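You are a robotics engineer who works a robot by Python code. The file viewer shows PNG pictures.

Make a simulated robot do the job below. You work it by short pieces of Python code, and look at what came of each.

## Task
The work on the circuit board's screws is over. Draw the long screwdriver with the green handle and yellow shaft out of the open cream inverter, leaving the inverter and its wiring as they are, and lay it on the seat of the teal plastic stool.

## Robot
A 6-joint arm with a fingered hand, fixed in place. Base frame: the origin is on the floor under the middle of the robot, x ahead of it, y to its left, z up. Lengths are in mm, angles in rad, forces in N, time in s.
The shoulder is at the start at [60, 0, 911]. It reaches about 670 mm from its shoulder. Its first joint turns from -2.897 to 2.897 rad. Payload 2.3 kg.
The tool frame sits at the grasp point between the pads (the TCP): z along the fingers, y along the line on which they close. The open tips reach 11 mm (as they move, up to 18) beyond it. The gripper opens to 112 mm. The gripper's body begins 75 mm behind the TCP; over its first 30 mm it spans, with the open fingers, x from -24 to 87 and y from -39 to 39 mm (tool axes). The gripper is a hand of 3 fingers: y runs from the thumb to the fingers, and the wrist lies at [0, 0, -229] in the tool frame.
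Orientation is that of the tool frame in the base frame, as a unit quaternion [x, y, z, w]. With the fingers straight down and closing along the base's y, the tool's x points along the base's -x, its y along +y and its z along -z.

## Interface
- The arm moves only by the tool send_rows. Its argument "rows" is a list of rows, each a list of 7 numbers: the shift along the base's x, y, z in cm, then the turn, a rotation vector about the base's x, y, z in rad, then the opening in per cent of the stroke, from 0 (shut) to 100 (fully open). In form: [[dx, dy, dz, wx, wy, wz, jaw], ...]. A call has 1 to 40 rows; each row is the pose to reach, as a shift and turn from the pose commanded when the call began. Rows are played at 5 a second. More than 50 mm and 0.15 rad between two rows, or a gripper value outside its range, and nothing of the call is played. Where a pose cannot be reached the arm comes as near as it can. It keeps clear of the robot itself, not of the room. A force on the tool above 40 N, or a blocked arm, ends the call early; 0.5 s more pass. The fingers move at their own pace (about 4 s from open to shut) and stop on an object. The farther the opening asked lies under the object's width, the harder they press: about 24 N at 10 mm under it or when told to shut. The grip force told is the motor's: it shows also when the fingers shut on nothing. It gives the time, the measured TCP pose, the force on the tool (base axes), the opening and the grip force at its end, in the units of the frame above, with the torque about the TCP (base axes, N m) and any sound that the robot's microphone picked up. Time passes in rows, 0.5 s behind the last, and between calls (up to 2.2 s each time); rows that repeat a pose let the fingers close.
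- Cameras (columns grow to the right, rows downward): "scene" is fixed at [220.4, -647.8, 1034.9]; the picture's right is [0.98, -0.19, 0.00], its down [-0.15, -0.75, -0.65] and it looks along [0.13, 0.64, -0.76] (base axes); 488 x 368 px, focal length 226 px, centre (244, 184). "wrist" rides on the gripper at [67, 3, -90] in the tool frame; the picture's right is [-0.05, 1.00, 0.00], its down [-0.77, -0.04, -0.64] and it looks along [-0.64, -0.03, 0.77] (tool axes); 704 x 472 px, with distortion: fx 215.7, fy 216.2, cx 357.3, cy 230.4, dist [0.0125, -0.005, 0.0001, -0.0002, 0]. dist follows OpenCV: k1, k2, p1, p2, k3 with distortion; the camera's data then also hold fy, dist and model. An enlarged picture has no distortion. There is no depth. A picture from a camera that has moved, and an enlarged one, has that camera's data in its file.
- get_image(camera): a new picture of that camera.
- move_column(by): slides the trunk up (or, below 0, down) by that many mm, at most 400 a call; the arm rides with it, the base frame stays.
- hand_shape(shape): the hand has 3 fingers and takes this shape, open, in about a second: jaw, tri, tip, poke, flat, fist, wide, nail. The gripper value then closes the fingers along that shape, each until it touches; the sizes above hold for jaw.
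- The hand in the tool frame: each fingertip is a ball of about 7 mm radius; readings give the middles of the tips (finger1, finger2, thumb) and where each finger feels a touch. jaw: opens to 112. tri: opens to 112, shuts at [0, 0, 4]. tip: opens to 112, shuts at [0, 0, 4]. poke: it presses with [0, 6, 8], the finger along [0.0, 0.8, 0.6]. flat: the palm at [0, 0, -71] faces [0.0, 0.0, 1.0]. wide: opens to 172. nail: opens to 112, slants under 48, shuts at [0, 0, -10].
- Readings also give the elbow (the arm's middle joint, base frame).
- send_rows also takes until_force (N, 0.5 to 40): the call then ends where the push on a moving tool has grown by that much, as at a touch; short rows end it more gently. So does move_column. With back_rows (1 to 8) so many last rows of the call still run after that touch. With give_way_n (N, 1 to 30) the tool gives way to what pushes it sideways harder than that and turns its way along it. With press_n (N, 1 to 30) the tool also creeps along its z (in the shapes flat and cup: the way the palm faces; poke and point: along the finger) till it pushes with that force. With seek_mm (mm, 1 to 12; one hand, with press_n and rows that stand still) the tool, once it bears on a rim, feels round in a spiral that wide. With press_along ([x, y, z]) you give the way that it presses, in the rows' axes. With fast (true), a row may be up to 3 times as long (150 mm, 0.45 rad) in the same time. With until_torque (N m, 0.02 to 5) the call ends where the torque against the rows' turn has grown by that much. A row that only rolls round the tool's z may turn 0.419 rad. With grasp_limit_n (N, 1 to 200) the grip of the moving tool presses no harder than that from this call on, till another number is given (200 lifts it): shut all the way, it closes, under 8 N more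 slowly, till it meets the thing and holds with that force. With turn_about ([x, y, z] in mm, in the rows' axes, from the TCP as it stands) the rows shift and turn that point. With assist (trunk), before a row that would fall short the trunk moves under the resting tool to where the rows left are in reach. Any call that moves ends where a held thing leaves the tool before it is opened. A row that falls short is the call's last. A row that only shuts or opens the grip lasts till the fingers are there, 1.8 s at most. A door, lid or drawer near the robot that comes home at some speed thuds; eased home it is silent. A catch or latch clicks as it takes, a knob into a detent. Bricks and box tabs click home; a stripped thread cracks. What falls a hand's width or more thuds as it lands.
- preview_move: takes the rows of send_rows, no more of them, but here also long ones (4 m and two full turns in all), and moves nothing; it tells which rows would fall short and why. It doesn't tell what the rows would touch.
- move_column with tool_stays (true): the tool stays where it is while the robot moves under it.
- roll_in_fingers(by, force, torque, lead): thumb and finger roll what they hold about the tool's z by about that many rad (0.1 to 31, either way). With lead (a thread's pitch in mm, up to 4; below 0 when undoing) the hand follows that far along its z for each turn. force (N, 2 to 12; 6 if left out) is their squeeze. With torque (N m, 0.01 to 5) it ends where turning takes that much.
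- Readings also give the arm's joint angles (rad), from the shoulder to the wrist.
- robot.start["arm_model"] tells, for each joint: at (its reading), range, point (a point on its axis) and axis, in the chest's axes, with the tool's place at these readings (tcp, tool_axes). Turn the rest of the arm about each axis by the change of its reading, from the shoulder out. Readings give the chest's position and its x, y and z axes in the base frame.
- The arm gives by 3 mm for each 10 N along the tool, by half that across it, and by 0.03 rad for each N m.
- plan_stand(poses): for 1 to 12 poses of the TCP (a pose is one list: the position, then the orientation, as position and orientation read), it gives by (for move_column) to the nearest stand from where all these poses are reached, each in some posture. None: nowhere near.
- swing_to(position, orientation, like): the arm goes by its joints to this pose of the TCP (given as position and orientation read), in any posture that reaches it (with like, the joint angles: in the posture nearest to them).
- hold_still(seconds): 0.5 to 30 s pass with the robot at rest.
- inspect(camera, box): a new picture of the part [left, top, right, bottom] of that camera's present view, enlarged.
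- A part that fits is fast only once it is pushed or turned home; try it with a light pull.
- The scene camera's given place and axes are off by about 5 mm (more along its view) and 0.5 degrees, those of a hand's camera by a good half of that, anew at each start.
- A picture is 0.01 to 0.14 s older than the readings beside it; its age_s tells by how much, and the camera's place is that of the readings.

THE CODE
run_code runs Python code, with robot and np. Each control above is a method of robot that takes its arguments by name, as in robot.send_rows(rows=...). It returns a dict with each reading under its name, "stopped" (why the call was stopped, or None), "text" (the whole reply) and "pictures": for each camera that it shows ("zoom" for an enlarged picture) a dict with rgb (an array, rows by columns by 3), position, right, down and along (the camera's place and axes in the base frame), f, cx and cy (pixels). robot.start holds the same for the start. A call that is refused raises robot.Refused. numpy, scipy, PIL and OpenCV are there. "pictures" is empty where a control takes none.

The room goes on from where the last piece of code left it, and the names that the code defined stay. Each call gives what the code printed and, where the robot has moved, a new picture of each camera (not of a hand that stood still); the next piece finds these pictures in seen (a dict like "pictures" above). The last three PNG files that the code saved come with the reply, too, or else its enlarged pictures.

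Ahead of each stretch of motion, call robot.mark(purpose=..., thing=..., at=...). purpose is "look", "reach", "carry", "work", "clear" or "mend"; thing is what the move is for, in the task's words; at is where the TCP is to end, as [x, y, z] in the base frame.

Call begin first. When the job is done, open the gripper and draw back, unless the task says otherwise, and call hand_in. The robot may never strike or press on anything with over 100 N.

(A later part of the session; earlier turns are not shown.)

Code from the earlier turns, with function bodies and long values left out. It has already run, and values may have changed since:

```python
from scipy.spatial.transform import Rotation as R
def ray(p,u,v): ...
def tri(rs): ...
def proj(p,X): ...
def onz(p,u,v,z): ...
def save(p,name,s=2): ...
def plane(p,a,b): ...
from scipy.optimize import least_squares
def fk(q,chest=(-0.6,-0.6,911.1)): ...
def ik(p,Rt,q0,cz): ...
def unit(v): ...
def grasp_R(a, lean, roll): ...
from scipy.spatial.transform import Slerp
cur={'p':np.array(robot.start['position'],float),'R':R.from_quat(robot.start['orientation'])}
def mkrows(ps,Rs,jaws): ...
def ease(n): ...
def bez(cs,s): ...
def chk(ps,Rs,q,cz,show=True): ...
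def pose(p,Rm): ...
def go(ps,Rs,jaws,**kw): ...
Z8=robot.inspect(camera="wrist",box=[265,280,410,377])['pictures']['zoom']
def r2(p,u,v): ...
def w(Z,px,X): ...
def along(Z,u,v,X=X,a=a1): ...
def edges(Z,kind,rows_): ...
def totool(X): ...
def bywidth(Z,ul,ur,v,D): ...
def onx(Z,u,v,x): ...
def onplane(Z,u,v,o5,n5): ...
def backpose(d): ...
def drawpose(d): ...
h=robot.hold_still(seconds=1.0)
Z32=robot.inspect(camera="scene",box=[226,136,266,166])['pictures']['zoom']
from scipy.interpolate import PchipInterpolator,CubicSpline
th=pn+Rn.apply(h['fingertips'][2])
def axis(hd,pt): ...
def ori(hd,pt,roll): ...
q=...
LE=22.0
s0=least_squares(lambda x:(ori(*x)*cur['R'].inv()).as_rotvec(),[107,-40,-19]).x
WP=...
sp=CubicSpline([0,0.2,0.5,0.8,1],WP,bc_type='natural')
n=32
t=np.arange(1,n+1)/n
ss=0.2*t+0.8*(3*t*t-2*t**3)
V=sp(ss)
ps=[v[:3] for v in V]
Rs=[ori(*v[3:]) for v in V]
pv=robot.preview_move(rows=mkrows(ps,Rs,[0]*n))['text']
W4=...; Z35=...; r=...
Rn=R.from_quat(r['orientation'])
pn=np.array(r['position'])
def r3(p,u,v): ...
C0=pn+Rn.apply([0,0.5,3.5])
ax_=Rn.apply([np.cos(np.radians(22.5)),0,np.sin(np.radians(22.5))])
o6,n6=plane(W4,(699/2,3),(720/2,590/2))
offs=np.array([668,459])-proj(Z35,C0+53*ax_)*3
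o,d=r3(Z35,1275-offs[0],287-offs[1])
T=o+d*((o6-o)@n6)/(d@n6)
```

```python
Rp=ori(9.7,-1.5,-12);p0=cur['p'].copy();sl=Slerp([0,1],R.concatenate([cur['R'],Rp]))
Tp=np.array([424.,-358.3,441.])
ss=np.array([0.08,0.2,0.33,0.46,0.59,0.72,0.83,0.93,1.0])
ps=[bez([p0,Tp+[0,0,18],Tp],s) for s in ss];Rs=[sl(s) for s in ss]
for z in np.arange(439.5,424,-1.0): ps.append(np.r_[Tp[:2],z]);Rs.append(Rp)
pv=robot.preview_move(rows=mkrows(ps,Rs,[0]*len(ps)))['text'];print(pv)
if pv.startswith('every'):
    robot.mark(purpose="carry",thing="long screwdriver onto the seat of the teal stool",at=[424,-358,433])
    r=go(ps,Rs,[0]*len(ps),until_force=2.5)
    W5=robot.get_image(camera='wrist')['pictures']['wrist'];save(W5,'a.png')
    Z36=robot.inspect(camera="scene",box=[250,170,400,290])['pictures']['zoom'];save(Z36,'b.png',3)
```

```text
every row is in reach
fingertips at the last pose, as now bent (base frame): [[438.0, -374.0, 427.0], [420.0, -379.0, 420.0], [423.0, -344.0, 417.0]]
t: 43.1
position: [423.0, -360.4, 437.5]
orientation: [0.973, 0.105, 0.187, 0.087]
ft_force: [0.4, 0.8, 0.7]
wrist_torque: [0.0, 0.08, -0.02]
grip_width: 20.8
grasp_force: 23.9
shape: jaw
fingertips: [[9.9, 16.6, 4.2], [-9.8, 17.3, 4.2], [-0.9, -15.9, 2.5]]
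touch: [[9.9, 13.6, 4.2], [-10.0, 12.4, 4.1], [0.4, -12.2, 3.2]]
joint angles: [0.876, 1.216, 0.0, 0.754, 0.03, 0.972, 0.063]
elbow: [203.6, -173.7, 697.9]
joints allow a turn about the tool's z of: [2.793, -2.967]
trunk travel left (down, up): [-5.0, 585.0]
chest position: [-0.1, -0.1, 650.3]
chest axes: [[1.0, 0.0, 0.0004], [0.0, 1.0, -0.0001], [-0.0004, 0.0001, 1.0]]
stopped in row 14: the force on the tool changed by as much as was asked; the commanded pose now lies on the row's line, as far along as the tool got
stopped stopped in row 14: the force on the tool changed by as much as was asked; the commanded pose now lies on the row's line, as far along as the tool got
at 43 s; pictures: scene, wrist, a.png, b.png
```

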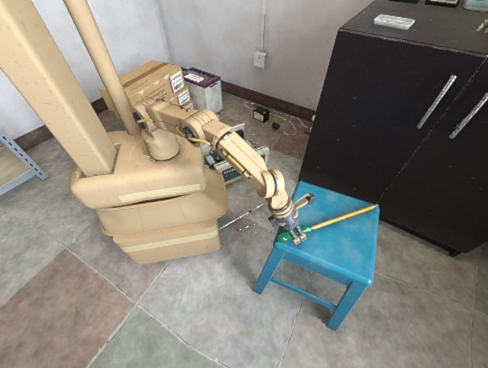

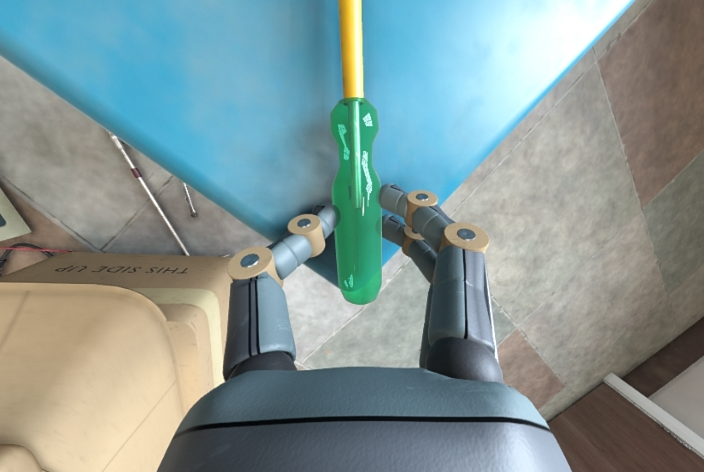

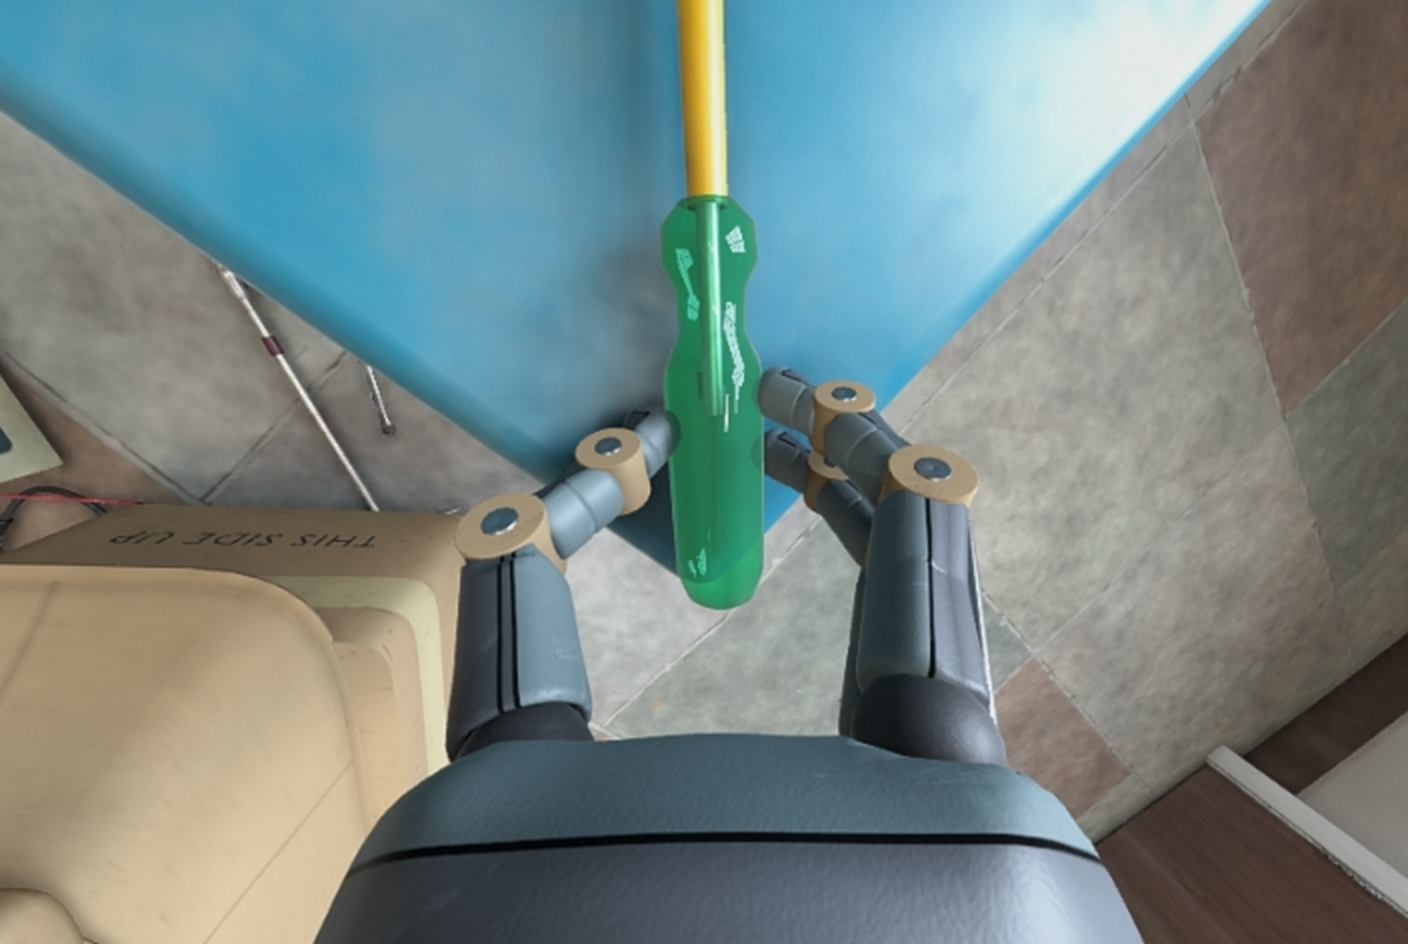

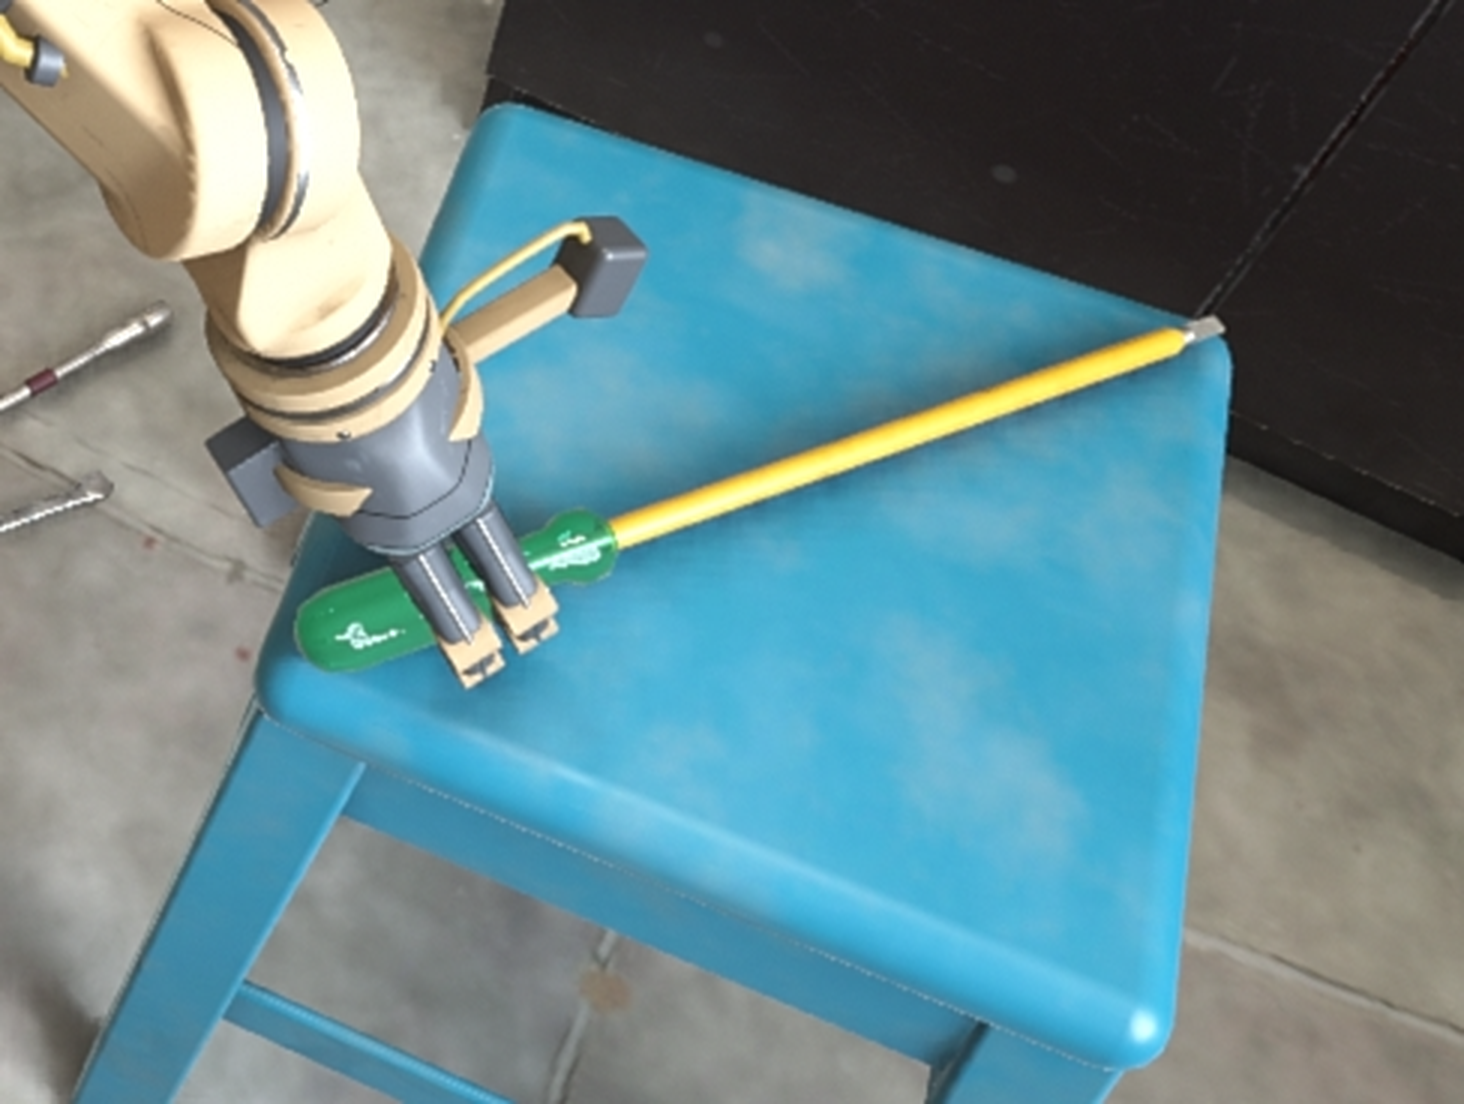

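```python
robot.mark(purpose="clear",thing="long screwdriver on the stool seat",at=[float(x) for x in cur['p']])
p0=cur['p'].copy();R0=cur['R']
r=go([p0,p0,p0,p0+[0,0,0.5],p0+[0,0,1.5]],[R0]*5,[16,20,24,29,34])
W6=robot.get_image(camera='wrist')['pictures']['wrist'];save(W6,'a.png')
Z37=robot.inspect(camera="scene",box=[250,170,400,290])['pictures']['zoom'];save(Z37,'b.png',3)
```

```text
t: 45.6
position: [424.1, -359.5, 437.6]
orientation: [0.973, 0.105, 0.188, 0.086]
ft_force: [-1.4, 0.1, 1.7]
wrist_torque: [0.03, 0.02, -0.01]
grip_width: 37.9
grasp_force: 0.1
shape: jaw
fingertips: [[10.3, 26.1, 3.8], [-9.2, 26.5, 4.3], [-0.1, -25.8, 2.8]]
touch: [-, -, [-5.6, -28.6, 12.1]]
joint angles: [0.873, 1.206, 0.0, 0.773, 0.037, 0.962, 0.065]
elbow: [203.7, -169.8, 703.8]
joints allow a turn about the tool's z of: [2.793, -2.967]
trunk travel left (down, up): [-5.0, 585.0]
chest position: [-0.3, -0.1, 650.3]
chest axes: [[1.0, 0.0, 0.0006], [0.0, 1.0, -0.0002], [-0.0006, 0.0002, 1.0]]
stopped None
at 46 s; pictures: scene, wrist, a.png, b.png
```

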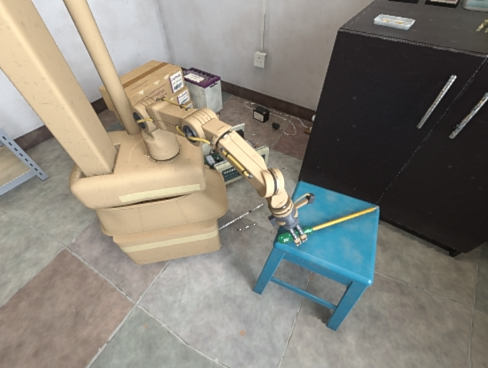

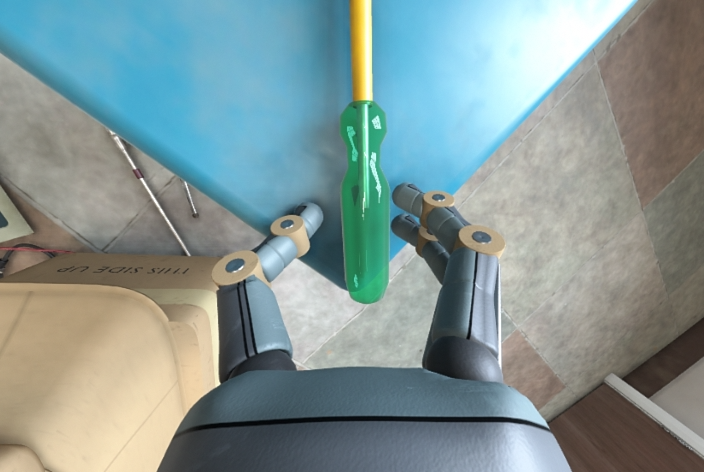

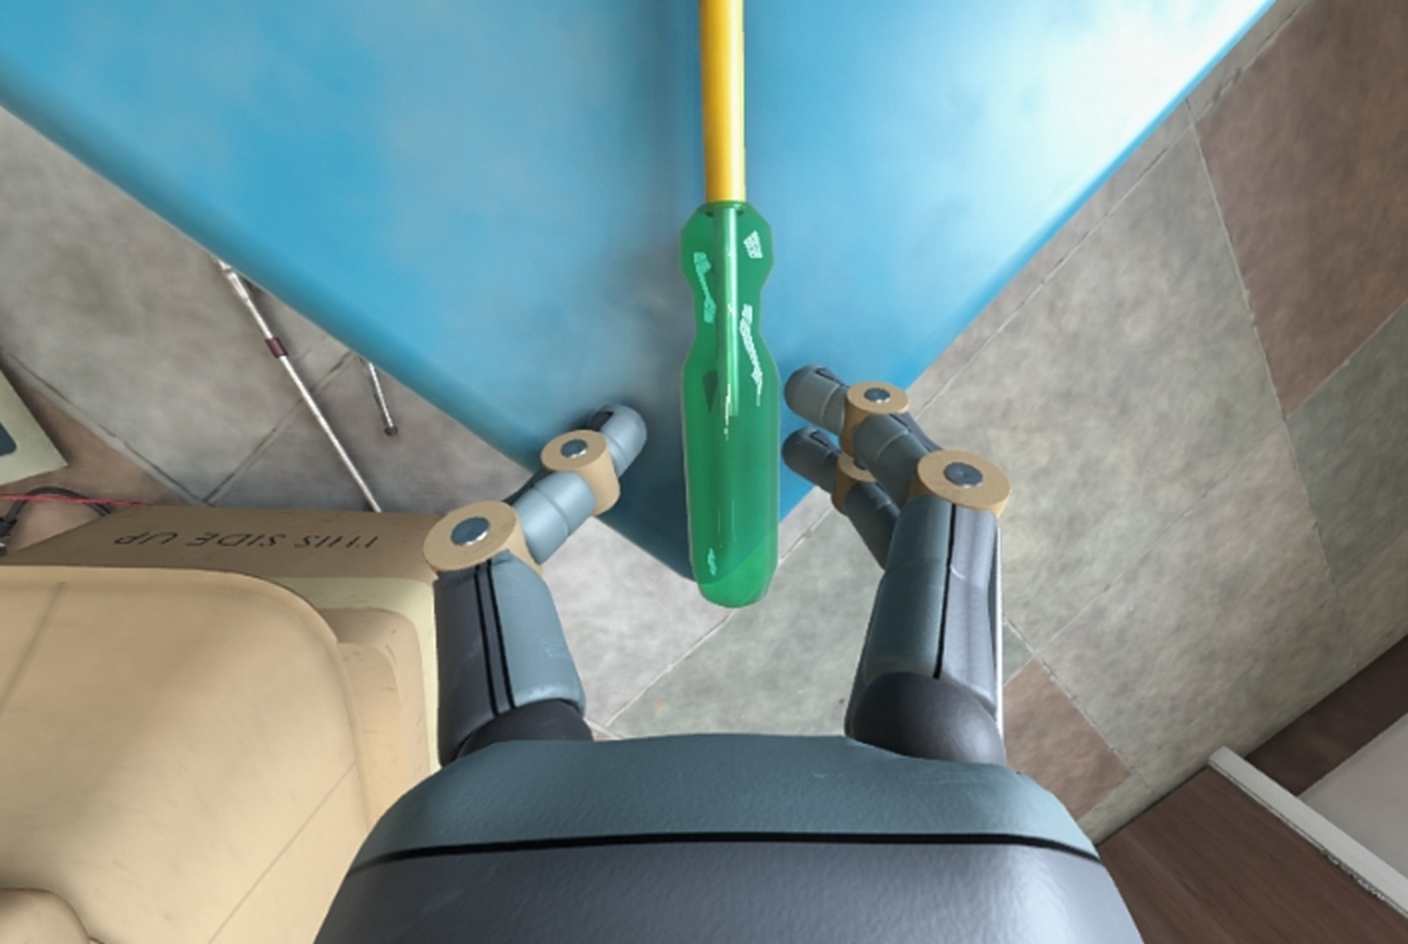

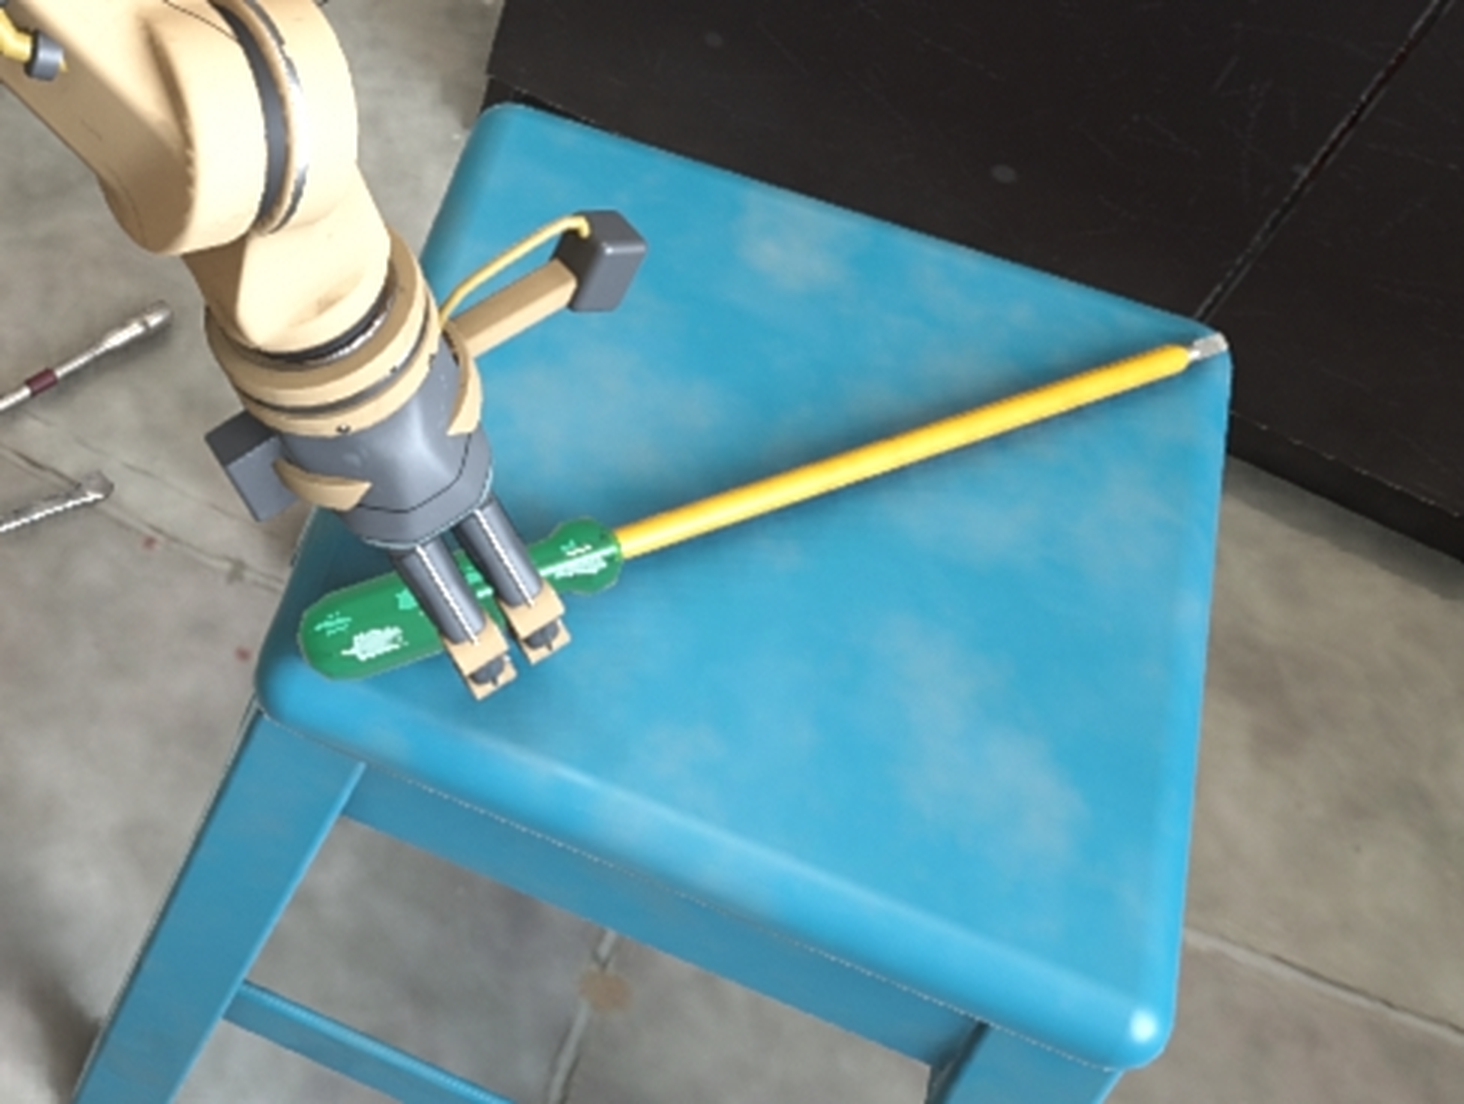

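```python
def gc(p):
    im=p['rgb'].astype(float);m=(im[...,1]>im[...,2]+20)&(im[...,1]>im[...,0]+50);m[:100]=0;m[:,:320]=0;m[:,420:]=0
    v,u=np.nonzero(m);return u.mean()
W7=robot.get_image(camera='wrist');print(W7['text']);W7=W7['pictures']['wrist']
print(gc(W6),gc(seen['wrist']),gc(W7))
if abs(gc(W6)-gc(W7))<0.7:
    p0=cur['p'].copy();R0=cur['R'];pe=p0+[-60,25,140]
    ss=ease(10);ps=[bez([p0,p0+[0,-10,60],pe],s) for s in ss];js=[37,46,58,70,82,92,100,100,100,100]
    pv=robot.preview_move(rows=mkrows(ps,[R0]*10,js))['text'];print(pv)
    if pv.startswith('every'):
        robot.mark(purpose="clear",thing="long screwdriver on the stool seat",at=[float(x) for x in pe])
        r=go(ps,[R0]*10,js)
        Z38=robot.inspect(camera="scene",box=[250,170,400,290])['pictures']['zoom'];save(Z38,'a.png',3)
        Z39=robot.inspect(camera="scene",box=[195,115,280,185])['pictures']['zoom'];save(Z39,'b.png',2)
```

```text
taken
364.3333333333333 364.3114732724902 364.3539917366387
every row is in reach
fingertips at the last pose, as now bent (base frame): [[379.0, -358.0, 583.0], [361.0, -362.0, 576.0], [361.0, -310.0, 570.0]]
t: 48.1
position: [363.8, -332.6, 578.7]
orientation: [0.973, 0.106, 0.185, 0.086]
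ft_force: [0.6, 0.1, -0.6]
wrist_torque: [-0.01, 0.02, 0.03]
grip_width: 111.4
grasp_force: 0.0
shape: jaw
fingertips: [[10.1, 62.0, 3.9], [-10.5, 63.5, 5.1], [0.9, -64.1, 3.7]]
joint angles: [0.949, 0.651, 0.0, 1.185, -0.031, 1.154, -0.026]
elbow: [154.8, -130.4, 817.1]
joints allow a turn about the tool's z of: [2.967, -2.967]
trunk travel left (down, up): [-5.0, 585.0]
chest position: [-0.3, -0.1, 650.3]
chest axes: [[1.0, 0.0, 0.0005], [0.0, 1.0, -0.0002], [-0.0005, 0.0002, 1.0]]
stopped None
at 48 s; pictures: scene, wrist, a.png, b.png
```

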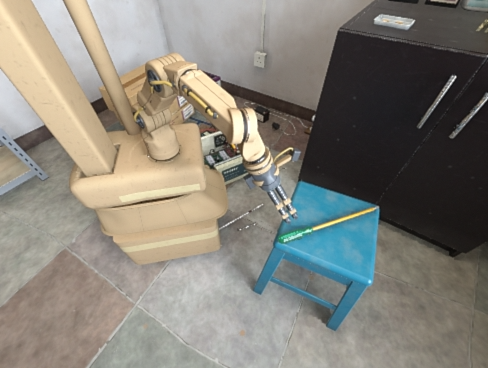

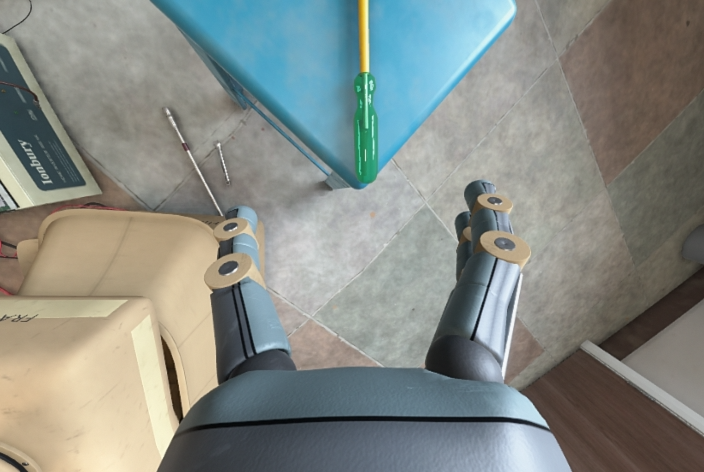

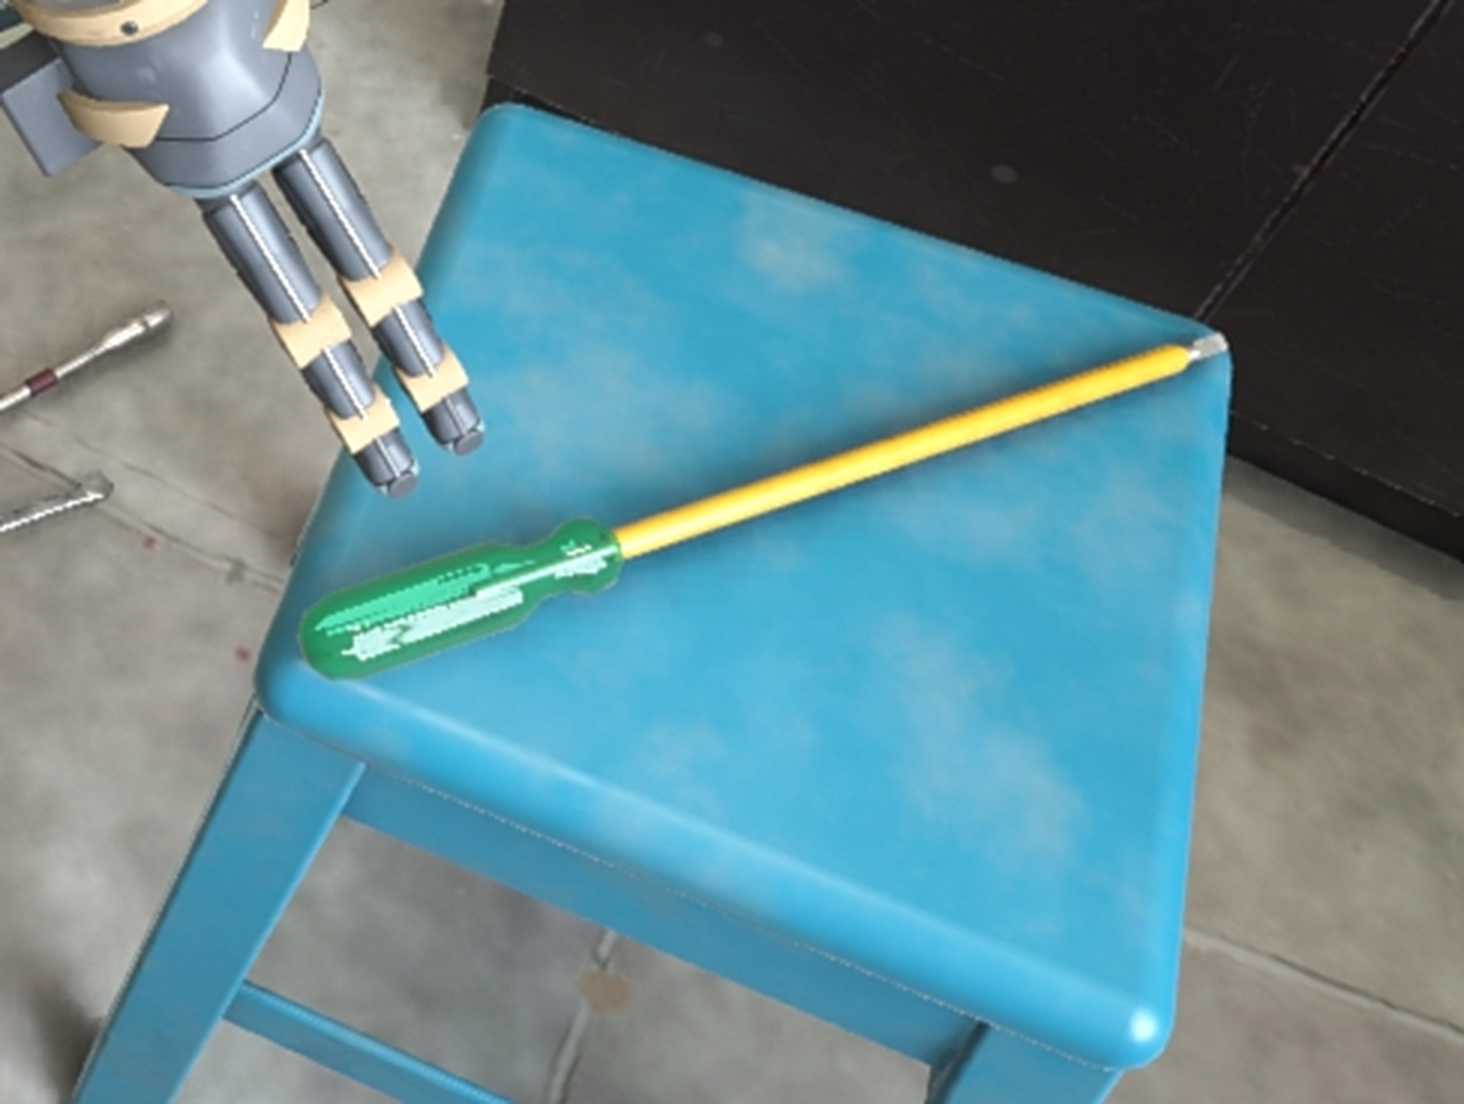

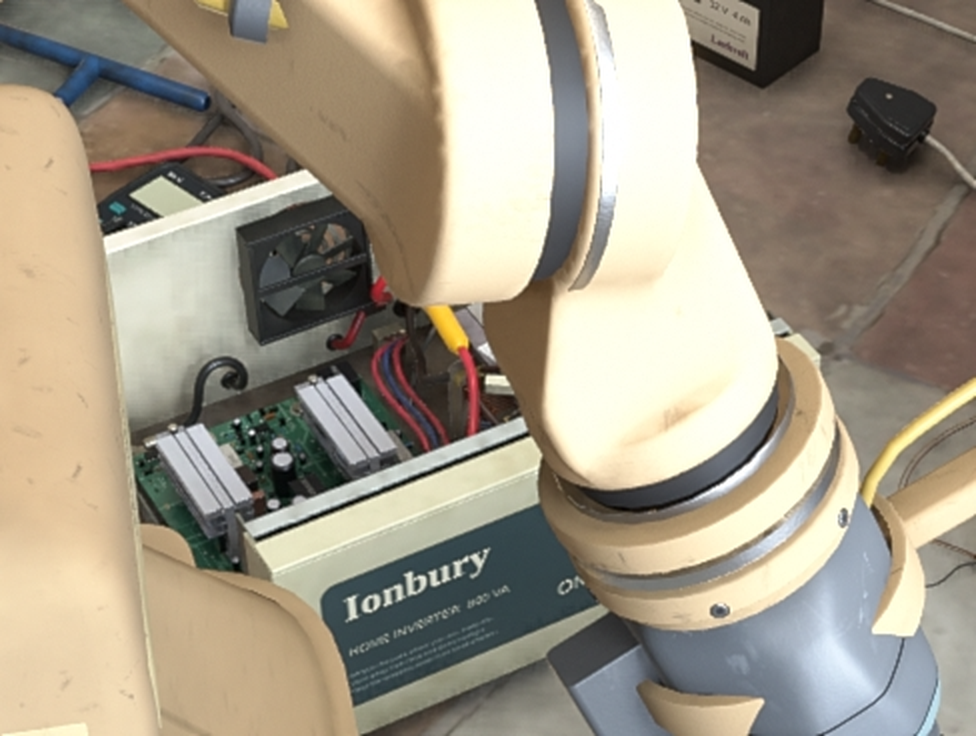

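Request:
hand_in()

```text
Handed in.
```

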